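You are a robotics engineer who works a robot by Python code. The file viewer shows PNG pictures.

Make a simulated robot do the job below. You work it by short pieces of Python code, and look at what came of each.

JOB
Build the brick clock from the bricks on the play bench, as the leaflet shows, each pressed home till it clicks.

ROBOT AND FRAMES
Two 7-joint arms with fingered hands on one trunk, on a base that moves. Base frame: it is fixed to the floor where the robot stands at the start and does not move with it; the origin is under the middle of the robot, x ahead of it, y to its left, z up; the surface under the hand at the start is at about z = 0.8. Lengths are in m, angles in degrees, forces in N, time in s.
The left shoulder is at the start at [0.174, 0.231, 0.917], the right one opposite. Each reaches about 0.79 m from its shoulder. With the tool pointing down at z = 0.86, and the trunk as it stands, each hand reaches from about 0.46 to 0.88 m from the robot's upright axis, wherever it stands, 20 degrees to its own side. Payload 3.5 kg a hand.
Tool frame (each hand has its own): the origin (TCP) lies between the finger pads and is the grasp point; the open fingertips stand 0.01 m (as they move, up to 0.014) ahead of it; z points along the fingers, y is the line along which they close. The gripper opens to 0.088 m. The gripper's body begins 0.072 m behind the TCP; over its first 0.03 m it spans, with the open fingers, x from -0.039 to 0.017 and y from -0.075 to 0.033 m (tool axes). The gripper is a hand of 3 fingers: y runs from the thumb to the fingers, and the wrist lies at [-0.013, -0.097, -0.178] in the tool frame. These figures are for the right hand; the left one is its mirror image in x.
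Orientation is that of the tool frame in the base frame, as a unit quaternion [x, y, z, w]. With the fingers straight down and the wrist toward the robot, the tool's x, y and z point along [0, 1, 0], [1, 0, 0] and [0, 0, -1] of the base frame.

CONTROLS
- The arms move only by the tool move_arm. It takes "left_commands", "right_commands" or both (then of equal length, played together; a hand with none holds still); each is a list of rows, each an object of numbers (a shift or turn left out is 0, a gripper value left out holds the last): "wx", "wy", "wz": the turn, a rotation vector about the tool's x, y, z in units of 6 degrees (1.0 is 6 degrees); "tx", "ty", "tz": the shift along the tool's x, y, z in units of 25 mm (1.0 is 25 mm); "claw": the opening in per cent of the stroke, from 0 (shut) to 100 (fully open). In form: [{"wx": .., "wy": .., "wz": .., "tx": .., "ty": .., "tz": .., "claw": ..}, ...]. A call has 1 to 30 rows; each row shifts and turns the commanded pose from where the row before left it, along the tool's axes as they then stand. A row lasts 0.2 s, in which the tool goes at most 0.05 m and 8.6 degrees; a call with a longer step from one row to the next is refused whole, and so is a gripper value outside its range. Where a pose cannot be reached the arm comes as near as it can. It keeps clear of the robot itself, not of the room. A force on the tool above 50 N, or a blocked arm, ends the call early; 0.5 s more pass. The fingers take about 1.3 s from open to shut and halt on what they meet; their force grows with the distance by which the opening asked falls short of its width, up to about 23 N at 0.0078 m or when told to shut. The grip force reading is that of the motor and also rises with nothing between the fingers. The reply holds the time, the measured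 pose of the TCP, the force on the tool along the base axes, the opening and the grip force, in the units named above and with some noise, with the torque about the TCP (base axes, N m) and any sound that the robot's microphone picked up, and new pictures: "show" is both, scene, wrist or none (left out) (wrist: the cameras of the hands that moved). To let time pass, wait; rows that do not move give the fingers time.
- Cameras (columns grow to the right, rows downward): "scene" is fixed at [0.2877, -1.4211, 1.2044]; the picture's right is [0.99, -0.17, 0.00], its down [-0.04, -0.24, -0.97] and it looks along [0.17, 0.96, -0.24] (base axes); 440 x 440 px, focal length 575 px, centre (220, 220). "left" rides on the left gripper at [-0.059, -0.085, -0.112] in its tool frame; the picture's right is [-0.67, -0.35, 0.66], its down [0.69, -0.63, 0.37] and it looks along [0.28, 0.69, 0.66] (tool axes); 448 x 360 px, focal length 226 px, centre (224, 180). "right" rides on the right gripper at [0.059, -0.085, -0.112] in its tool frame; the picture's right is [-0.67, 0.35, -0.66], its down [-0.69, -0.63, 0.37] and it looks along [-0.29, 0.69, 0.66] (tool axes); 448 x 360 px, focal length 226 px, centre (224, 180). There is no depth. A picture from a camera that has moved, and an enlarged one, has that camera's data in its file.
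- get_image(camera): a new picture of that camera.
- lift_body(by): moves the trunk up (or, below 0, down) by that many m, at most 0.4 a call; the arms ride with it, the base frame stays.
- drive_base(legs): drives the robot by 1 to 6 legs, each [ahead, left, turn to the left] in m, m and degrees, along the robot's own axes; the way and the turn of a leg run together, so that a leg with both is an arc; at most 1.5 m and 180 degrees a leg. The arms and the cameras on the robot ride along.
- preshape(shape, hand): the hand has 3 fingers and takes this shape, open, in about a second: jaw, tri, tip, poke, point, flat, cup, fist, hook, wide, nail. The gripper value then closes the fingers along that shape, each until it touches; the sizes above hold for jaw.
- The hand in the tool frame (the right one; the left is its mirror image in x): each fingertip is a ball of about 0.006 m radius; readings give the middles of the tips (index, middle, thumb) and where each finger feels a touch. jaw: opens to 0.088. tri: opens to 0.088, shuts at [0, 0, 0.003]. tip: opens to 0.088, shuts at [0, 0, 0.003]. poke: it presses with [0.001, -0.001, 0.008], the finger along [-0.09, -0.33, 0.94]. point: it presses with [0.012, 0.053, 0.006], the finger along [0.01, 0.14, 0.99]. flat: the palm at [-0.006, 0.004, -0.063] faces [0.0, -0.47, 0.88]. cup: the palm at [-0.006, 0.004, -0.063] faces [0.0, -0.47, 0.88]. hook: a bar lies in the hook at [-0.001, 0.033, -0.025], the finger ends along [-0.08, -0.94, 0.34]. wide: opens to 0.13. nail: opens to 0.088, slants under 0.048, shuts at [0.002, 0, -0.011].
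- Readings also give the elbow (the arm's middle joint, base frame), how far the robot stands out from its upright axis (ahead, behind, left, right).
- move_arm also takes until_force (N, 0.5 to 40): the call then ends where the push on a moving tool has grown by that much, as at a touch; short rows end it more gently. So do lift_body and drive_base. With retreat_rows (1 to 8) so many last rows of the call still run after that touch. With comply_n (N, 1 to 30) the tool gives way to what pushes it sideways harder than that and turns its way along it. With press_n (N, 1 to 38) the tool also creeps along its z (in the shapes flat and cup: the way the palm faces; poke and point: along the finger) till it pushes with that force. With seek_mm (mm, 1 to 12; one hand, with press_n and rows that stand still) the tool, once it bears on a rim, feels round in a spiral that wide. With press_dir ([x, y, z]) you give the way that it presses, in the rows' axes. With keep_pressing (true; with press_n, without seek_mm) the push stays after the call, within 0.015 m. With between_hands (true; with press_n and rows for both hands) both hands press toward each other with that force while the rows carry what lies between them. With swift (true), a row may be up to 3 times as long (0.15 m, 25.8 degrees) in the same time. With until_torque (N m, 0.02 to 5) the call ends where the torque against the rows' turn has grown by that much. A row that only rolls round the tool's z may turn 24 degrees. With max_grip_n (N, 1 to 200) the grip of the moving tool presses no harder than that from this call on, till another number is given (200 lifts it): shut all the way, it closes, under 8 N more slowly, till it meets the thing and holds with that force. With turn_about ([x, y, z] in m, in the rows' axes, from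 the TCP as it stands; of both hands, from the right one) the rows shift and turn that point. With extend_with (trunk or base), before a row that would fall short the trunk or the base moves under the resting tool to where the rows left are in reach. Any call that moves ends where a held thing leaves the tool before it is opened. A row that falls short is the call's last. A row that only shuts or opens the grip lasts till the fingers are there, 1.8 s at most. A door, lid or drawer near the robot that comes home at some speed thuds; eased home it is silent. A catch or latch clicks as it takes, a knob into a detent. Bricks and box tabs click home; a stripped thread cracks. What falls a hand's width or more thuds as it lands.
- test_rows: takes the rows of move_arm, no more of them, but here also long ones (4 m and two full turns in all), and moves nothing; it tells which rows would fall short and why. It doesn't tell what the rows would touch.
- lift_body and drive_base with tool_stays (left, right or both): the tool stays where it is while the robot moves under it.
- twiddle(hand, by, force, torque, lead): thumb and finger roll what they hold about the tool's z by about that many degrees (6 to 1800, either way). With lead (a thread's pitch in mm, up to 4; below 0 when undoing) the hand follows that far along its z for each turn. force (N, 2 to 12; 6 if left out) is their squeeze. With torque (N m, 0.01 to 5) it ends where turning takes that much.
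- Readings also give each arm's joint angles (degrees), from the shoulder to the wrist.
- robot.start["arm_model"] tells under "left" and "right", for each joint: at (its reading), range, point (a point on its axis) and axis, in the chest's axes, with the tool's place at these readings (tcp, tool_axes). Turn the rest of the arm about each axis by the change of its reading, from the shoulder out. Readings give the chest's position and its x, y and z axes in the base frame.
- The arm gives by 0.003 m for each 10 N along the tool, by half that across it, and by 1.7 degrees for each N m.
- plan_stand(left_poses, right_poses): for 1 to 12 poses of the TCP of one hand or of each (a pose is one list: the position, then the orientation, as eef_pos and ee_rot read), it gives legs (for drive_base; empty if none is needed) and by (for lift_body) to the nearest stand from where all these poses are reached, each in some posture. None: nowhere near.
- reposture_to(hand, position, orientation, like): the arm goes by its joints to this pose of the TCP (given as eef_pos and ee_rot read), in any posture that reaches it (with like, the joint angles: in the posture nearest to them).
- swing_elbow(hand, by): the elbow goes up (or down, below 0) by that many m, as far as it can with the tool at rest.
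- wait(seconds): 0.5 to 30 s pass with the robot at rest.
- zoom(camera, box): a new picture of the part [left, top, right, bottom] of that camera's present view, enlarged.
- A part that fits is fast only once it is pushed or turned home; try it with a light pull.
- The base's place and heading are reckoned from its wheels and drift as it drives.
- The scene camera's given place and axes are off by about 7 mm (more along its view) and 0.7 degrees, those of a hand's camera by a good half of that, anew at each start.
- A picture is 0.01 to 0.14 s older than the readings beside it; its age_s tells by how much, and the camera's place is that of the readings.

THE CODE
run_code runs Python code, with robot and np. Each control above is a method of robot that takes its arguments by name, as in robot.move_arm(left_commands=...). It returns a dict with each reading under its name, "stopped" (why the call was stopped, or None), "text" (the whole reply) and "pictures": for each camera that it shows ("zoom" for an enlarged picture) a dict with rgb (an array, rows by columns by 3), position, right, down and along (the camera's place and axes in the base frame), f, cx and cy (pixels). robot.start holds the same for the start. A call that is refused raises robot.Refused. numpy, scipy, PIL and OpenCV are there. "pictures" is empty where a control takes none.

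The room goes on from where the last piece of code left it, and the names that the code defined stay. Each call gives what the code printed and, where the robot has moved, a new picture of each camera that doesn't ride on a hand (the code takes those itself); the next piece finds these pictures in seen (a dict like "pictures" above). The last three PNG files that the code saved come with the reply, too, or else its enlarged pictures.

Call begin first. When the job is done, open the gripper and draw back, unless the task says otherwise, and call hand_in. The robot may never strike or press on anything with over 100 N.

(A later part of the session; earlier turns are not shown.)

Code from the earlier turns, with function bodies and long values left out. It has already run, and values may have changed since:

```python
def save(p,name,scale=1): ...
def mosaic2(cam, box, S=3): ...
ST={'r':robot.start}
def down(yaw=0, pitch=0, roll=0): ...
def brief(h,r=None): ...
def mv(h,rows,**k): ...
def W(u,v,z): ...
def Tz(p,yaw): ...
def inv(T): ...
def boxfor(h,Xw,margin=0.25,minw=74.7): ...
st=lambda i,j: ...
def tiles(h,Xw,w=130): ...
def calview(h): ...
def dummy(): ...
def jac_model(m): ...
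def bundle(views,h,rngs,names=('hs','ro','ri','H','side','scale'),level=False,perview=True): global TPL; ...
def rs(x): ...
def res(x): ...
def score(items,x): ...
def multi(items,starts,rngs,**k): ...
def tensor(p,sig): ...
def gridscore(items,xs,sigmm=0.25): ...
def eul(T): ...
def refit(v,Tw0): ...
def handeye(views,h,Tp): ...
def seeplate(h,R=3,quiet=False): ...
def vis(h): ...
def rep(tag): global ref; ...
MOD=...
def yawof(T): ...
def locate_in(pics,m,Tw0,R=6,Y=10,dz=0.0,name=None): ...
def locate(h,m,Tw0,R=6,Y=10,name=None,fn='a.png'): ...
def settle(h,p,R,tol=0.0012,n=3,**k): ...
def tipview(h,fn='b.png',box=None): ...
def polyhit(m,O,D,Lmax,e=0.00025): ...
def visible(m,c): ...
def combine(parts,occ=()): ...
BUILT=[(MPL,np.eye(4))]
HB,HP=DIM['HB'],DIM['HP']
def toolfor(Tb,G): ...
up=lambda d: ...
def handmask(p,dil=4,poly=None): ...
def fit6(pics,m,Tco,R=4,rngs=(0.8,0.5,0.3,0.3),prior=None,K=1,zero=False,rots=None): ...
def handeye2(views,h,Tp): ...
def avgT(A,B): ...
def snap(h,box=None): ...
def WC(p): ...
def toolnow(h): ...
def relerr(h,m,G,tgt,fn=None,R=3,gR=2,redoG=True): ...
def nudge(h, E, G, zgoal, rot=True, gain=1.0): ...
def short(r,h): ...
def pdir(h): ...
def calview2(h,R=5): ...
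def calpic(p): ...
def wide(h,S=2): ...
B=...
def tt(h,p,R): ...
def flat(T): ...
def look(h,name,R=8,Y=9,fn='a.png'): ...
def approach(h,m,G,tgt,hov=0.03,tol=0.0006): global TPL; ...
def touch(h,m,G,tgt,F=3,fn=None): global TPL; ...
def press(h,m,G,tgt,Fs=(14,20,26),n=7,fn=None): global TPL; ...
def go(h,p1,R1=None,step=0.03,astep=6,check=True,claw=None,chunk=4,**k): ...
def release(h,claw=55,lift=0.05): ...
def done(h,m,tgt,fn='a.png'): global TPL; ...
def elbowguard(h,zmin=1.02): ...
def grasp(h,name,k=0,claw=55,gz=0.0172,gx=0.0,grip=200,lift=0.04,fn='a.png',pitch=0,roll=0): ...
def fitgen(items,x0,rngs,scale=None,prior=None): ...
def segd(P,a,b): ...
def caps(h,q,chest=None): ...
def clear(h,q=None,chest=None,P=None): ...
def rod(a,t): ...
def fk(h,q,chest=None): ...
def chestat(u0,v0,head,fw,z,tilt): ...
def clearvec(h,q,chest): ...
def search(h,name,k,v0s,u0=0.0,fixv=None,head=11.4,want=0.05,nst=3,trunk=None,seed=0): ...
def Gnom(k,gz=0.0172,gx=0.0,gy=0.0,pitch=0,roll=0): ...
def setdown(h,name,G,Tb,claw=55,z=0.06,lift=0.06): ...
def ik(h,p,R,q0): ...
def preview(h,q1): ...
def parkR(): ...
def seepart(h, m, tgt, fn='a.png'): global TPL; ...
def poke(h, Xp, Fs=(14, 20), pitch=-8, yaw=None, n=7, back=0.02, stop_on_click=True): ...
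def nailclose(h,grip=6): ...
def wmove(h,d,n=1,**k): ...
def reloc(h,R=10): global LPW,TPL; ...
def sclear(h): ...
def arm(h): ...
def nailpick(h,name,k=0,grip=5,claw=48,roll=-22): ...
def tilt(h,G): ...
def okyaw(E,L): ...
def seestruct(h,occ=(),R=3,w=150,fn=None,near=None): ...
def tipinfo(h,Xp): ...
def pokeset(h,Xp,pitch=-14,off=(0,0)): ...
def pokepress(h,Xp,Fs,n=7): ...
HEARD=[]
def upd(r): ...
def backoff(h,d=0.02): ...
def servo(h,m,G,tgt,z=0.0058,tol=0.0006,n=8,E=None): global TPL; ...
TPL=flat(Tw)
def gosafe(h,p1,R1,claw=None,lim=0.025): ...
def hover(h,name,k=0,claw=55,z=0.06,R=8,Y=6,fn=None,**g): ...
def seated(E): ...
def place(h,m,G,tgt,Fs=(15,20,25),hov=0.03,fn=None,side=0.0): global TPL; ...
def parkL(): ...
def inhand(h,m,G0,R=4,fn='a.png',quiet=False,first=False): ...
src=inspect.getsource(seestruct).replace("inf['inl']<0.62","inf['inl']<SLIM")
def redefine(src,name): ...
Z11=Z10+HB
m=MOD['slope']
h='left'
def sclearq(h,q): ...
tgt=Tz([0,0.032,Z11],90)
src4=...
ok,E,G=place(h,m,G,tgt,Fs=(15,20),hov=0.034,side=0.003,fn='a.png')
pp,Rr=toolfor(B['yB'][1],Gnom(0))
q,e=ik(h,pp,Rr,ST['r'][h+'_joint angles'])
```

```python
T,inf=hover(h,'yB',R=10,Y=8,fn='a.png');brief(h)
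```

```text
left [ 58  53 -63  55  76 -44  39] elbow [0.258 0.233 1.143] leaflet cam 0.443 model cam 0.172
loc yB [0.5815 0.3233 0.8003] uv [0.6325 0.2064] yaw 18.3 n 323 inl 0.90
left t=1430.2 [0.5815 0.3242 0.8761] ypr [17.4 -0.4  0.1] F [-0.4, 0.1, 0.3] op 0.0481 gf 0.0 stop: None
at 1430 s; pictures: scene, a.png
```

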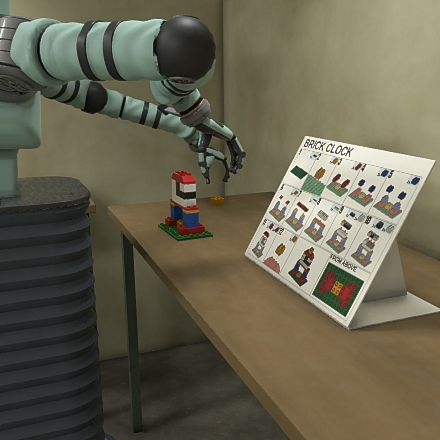

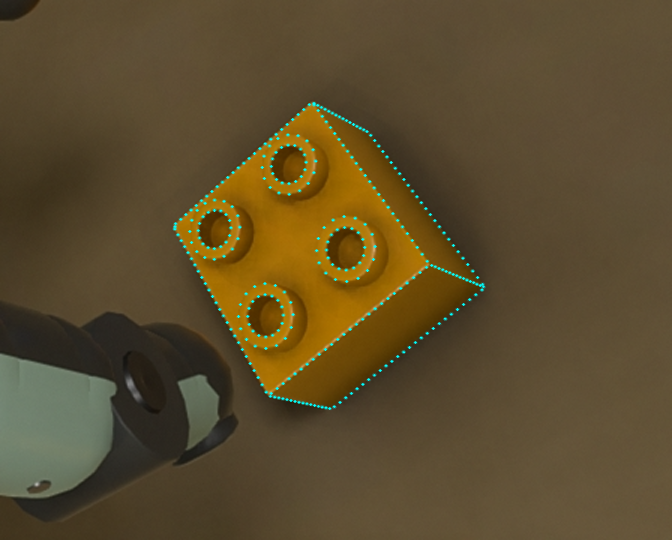

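```python
G=grasp(h,'yB',lift=0.06,fn='a.png');m=MOD['2x2']
gosafe(h,W(0.55,0.16,1.02),down(16));tgt=Tz([0,0,Z11+HB],0)
tt(h,*toolfor(TPL@up(0.03)@tgt,G));tt(h,*toolfor(TPL@tgt,G))
gosafe(h,W(0.44,-0.03,1.035),down(14))
```

```text
loc yB [0.5813 0.3236 0.8001] uv [0.6324 0.2068] yaw 18.3 n 294 inl 0.96
loc yB [0.5816 0.3241 0.8005] uv [0.6327 0.2071] yaw 18.3 n 206 inl 0.99
left t=1436.4 [0.5823 0.3236 0.8167] ypr [18.3 -0.1 -0.1] F [-0.1, -0.4, 0.3] op 0.0224 gf 22.7 stop: None 
   left [ 55  44 -62  40  76 -37  30] elbow [0.269 0.196 1.109] leaflet cam 0.440 model cam 0.161
left t=1439.0 [0.5823 0.3228 0.877 ] ypr [18.3 -0.1 -0.1] F [0.5, -0.6, -1.3] op 0.0218 gf 23.1 stop: None 
    left_mean force: [-0.23, 0.3, 0.11] | left_ft_torque: [0.02, -0.01, -0.03] | left_fingertips: [[-0.0045, 0.0173, 0.0027], [0.0088, 0.017, 0.0044], [-0.0003, -0.0212, 0.0022]] | left_touch: [[-0.0061, 0.0149, 0.0023], [0.009, 0.0141, 0.0035], [-0.0009, -0.0168, 0.0024]]
inhand [-0.4 -1.5 16. ] rot [-1.77 -0.33  0.26] n 219 inl 0.95 score 166
   left [ 61  76 -60  98  79 -67  68] elbow [0.198 0.301 1.229] leaflet cam 0.433 model cam 0.195
left [0.441 0.02  1.   ] every row is in reach
left [0.441 0.02  0.97 ] every row is in reach
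   left [  72   64  -67  129   80 -100  116] elbow [0.258 0.251 1.231] leaflet fing 0.310 model palm 0.116
at 1452 s; pictures: scene, a.png
```

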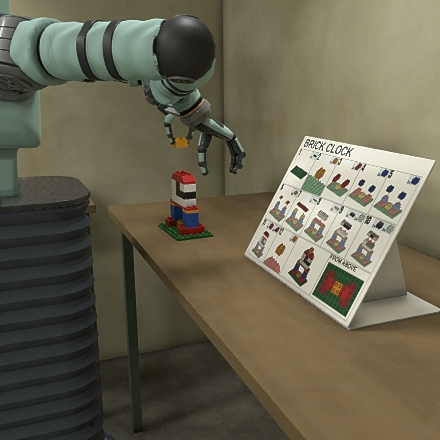

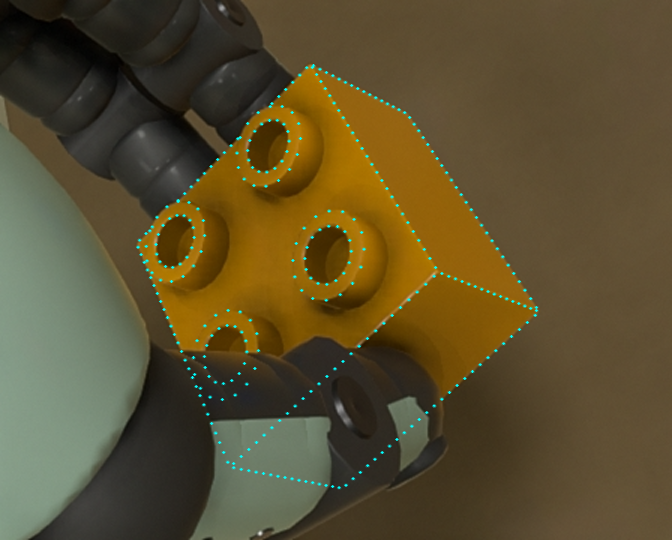

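```python
SLIM=0.4
ok,E,G=place(h,m,G,tgt,Fs=(15,20),hov=0.03,fn='a.png');print(ok)
```

```text
left [  71   56  -71  127   74 -103  121] elbow [0.283 0.226 1.202] leaflet fing 0.273 model palm 0.084
inhand [-0.6 -1.8 16.1] rot [-2.45 -0.39  0.27] n 231 inl 0.96 score 181
err mm [-2.7 -2.2 32.4] ypr [ 1.11 -0.43  0.11] | G [-0.6 -1.8 16.1] inl 0.00/0 | plate [0.4389 0.0185 0.8004] [13.58  0.3  -0.22] inl 0.49/7182
err mm [-0.   1.5  8.7] ypr [-3.46  0.02  0.42] | G [ 0.5 -2.1 15.8] inl 0.97/228 | plate [0.4385 0.0195 0.7996] [13.59  0.34 -0.25] inl 0.53/5814
err mm [-0.2  0.2  6.4] ypr [-0.04  0.17  0.37] | G [ 0.5 -2.1 15.8] inl 0.00/0 | plate [0.4397 0.0197 0.7998] [13.68  0.28 -0.28] inl 0.52/5945
left t=1457.5 [0.4407 0.0196 0.9732] ypr [14.1  0.1 -0.2] F [0.0, -0.5, 1.3] op 0.0214 gf 22.9 stop: stopped in row 6 (left hand): the force on the tool changed by as much as was asked; the commanded pose now lies on the row's line, as far along as the tool got 
err mm [0.2 0.  3.5] ypr [0.25 0.07 0.43] | G [ 0.2 -2.1 15.8] inl 0.95/233 | plate [0.4376 0.0187 0.7998] [14.    0.23 -0.25] inl 0.58/5374
   left [  68   54  -73  125   70 -102  122] elbow [0.277 0.223 1.185] leaflet fing 0.268 model palm 0.055
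  >> heard: click
left t=1459.0 [0.4412 0.0206 0.9685] ypr [14.1 -0.2 -0.1] F [-1.0, 1.1, 16.2] op 0.022 gf 22.9 stop: None ['heard: click']
err mm [ 0.1 -0.   0.2] ypr [ 0.23 -0.1   0.25] | G [ 0.4 -2.4 14.5] inl 0.97/211 | plate [0.4378 0.0196 0.8004] [14.05  0.35 -0.25] inl 0.50/5461
True
at 1459 s; pictures: scene, a.png, b.png
```

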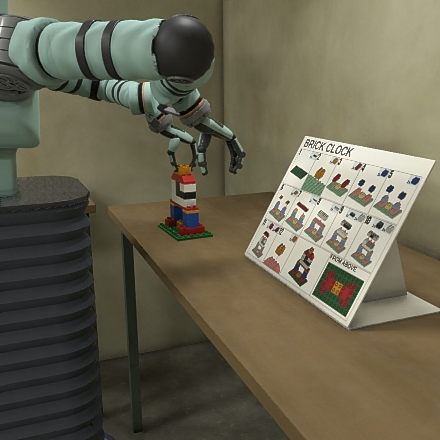

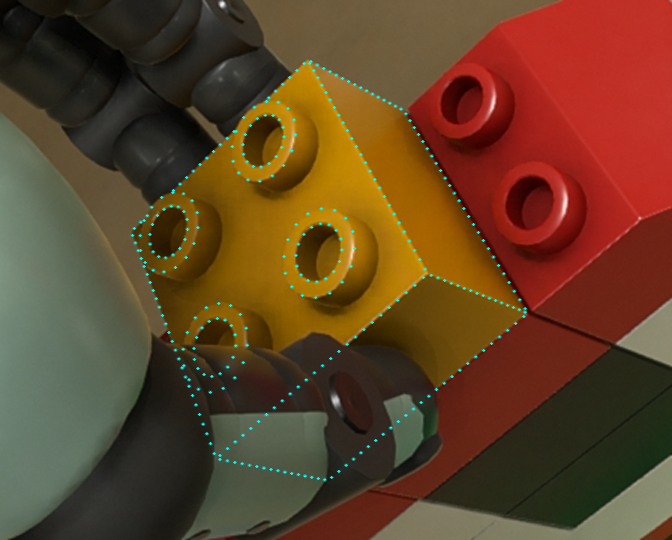

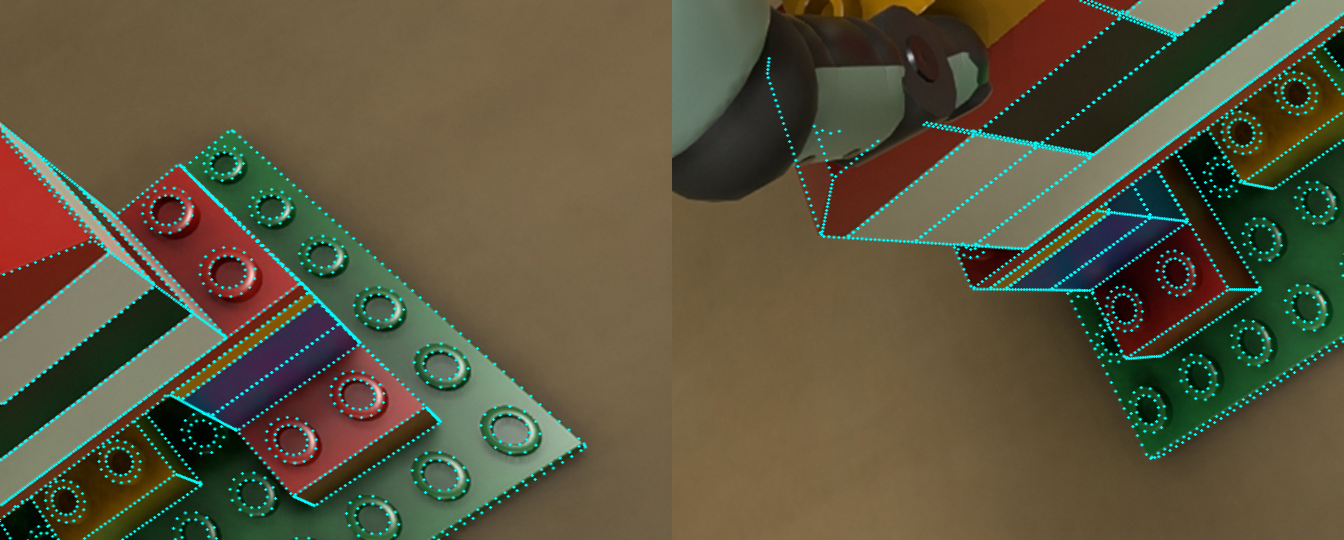

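```python
release(h);BUILT.append((m,tgt))
gosafe(h,W(0.45,-0.03,1.05),down(13));gosafe(h,W(0.47,0.17,1.04),down(11))
p=mosaic2('scene',[148,155,222,245],6);save(p,'a.png',2.2)
p=robot.get_image(camera='left')['pictures']['left'];save(p,'b.png',2)
p=robot.get_image(camera='right')['pictures']['right'];save(p,'c.png',2)
print(HEARD)
```

```text
left t=1462.2 [0.4432 0.0208 0.9706] ypr [14.2  0.2 -0.1] F [0.4, 0.8, -0.3] op 0.047 gf 0.2 stop: None 
left t=1463.6 [0.4392 0.0197 1.0176] ypr [14.2  0.1 -0.2] F [0.3, -0.3, -0.2] op 0.047 gf 0.0 stop: None 
   left [ 73  64 -65 126  82 -99 112] elbow [0.26  0.254 1.234] leaflet fing 0.311 model palm 0.115
   left [ 55  92 -57 116  82 -62  66] elbow [0.131 0.331 1.274] leaflet cam 0.486 model cam 0.221
[(973.2, 'heard: click'), (1060.6, 'heard: click'), (1094.5, 'heard: click'), (1147.2, 'heard: click'), (1182.9, 'heard: click'), (1219.8, 'heard: click'), (1269.4, 'heard: click'), (1322.5, 'heard: click'), (1367.5, 'heard: click'), (1411.6, 'heard: click'), (1459.0, 'heard: click')]
at 1472 s; pictures: scene, a.png, b.png, c.png
```

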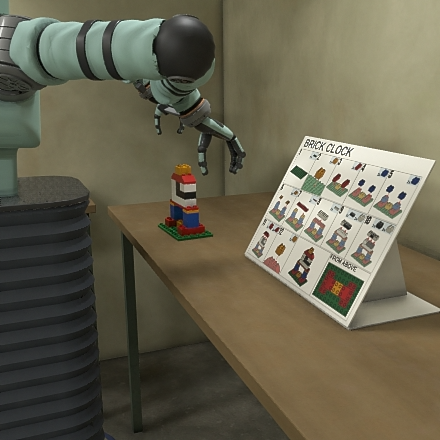

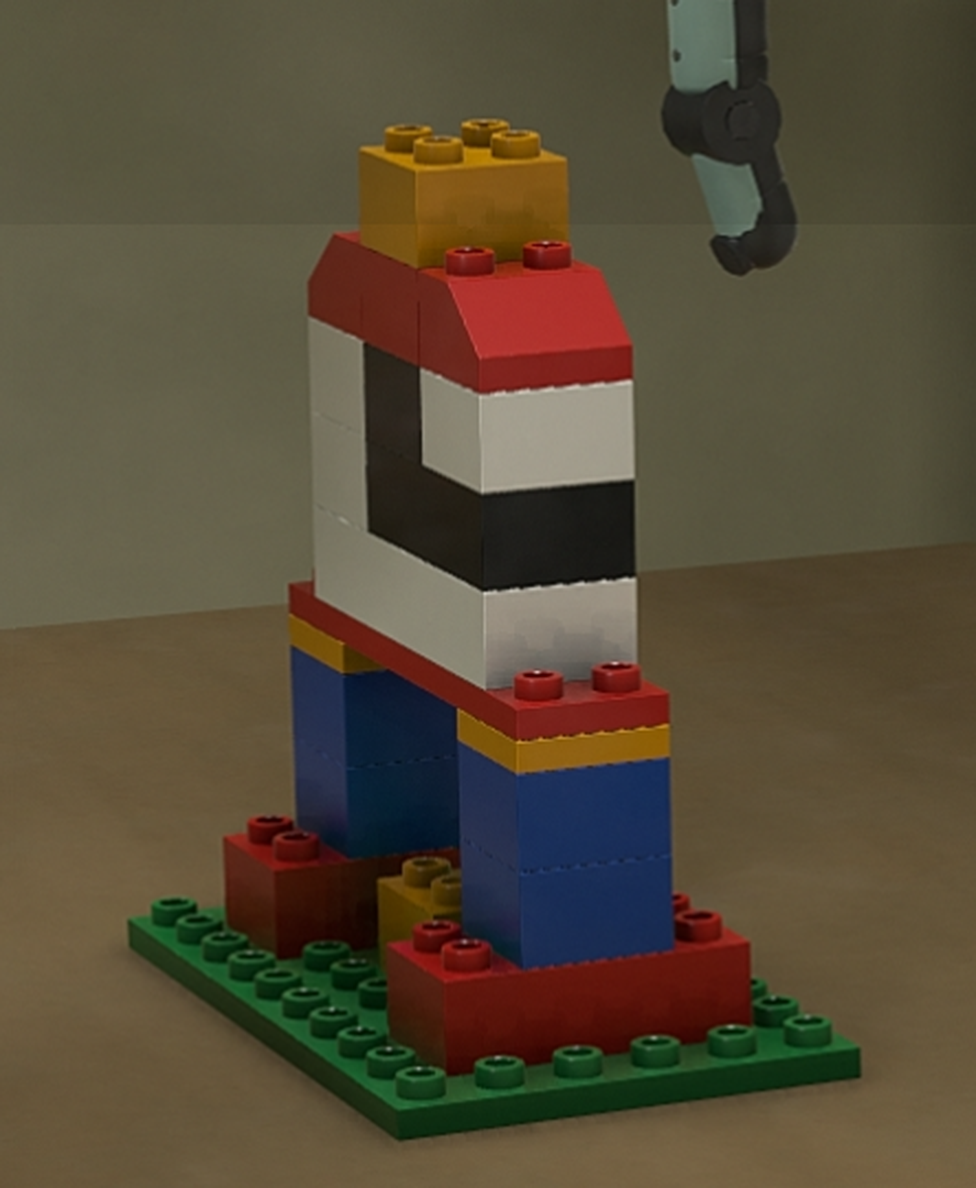

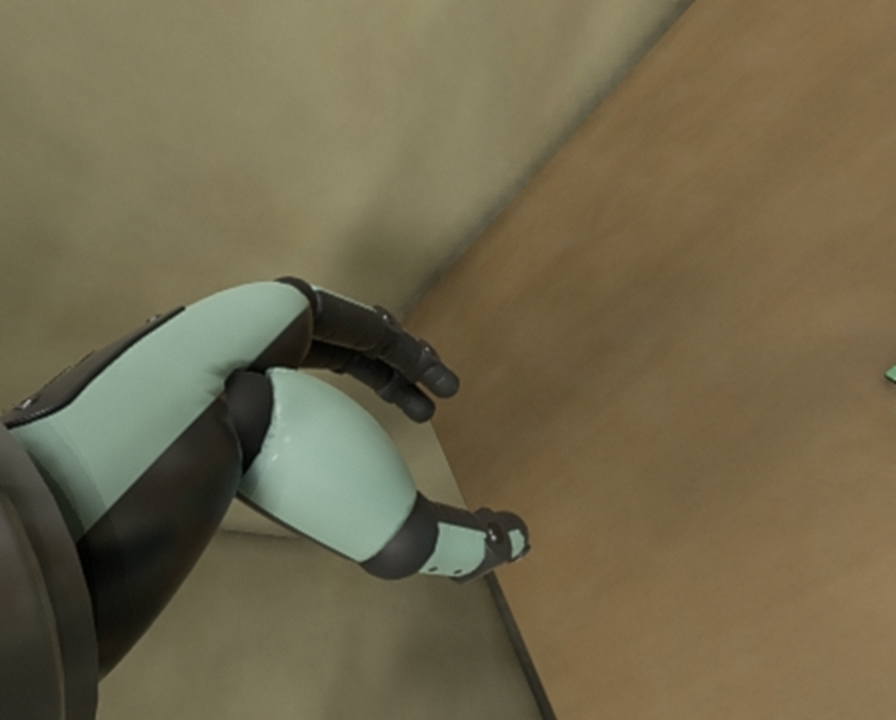

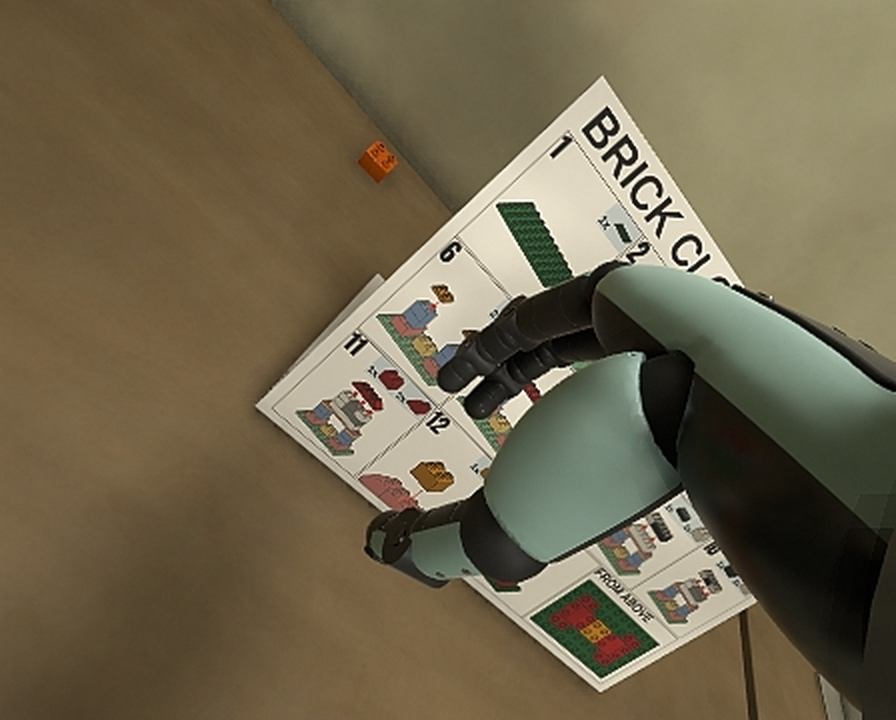

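```python
gosafe('right',W(0.42,-0.33,1.06),down(11))
mv('right',[dict(claw=100)]);mv('left',[dict(claw=100)])
upd(robot.wait(seconds=3));brief('right');brief('left');arm('right');arm('left')
p=mosaic2('scene',[100,110,440,340],3);save(p,'a.png',1.2)
```

```text
right [  83   64  -74  133   85 -100  122] elbow [ 0.277 -0.625  1.27 ] leaflet fing 0.153 model palm 0.261
right t=1483.0 [ 0.475  -0.2442  1.061 ] ypr [10.7 -0.2 -0.1] F [-0.3, -0.2, 0.0] op 0.0815 gf 0.1 stop: None 
left t=1483.0 [0.4311 0.2553 1.0416] ypr [11.3 -0.1  0.2] F [0.5, -0.3, 0.1] op 0.0821 gf 0.0 stop: None 
   right [  83   64  -74  133   85 -100  122] elbow [ 0.277 -0.625  1.27 ] leaflet fing 0.153 model palm 0.261
   left [ 55  92 -57 116  82 -62  66] elbow [0.131 0.331 1.274] leaflet cam 0.486 model cam 0.221
at 1484 s; pictures: scene, a.png
```

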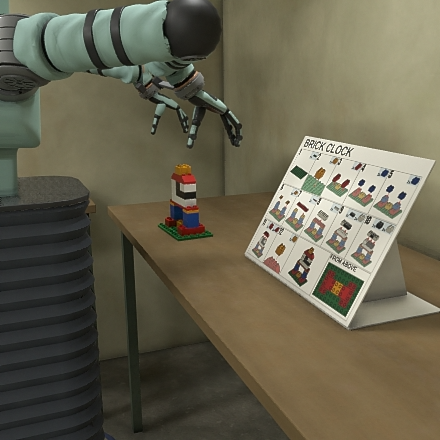

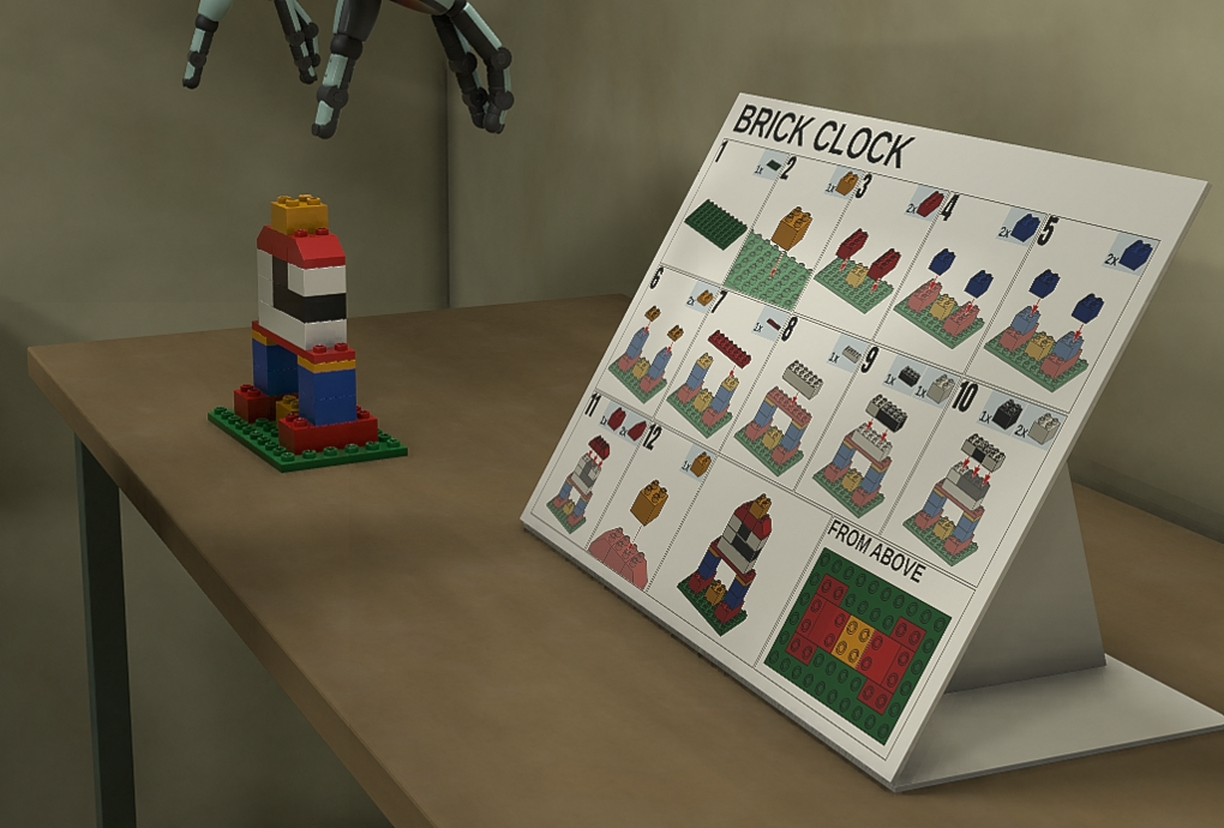

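Request:
hand_in()

```text
Handed in.
```

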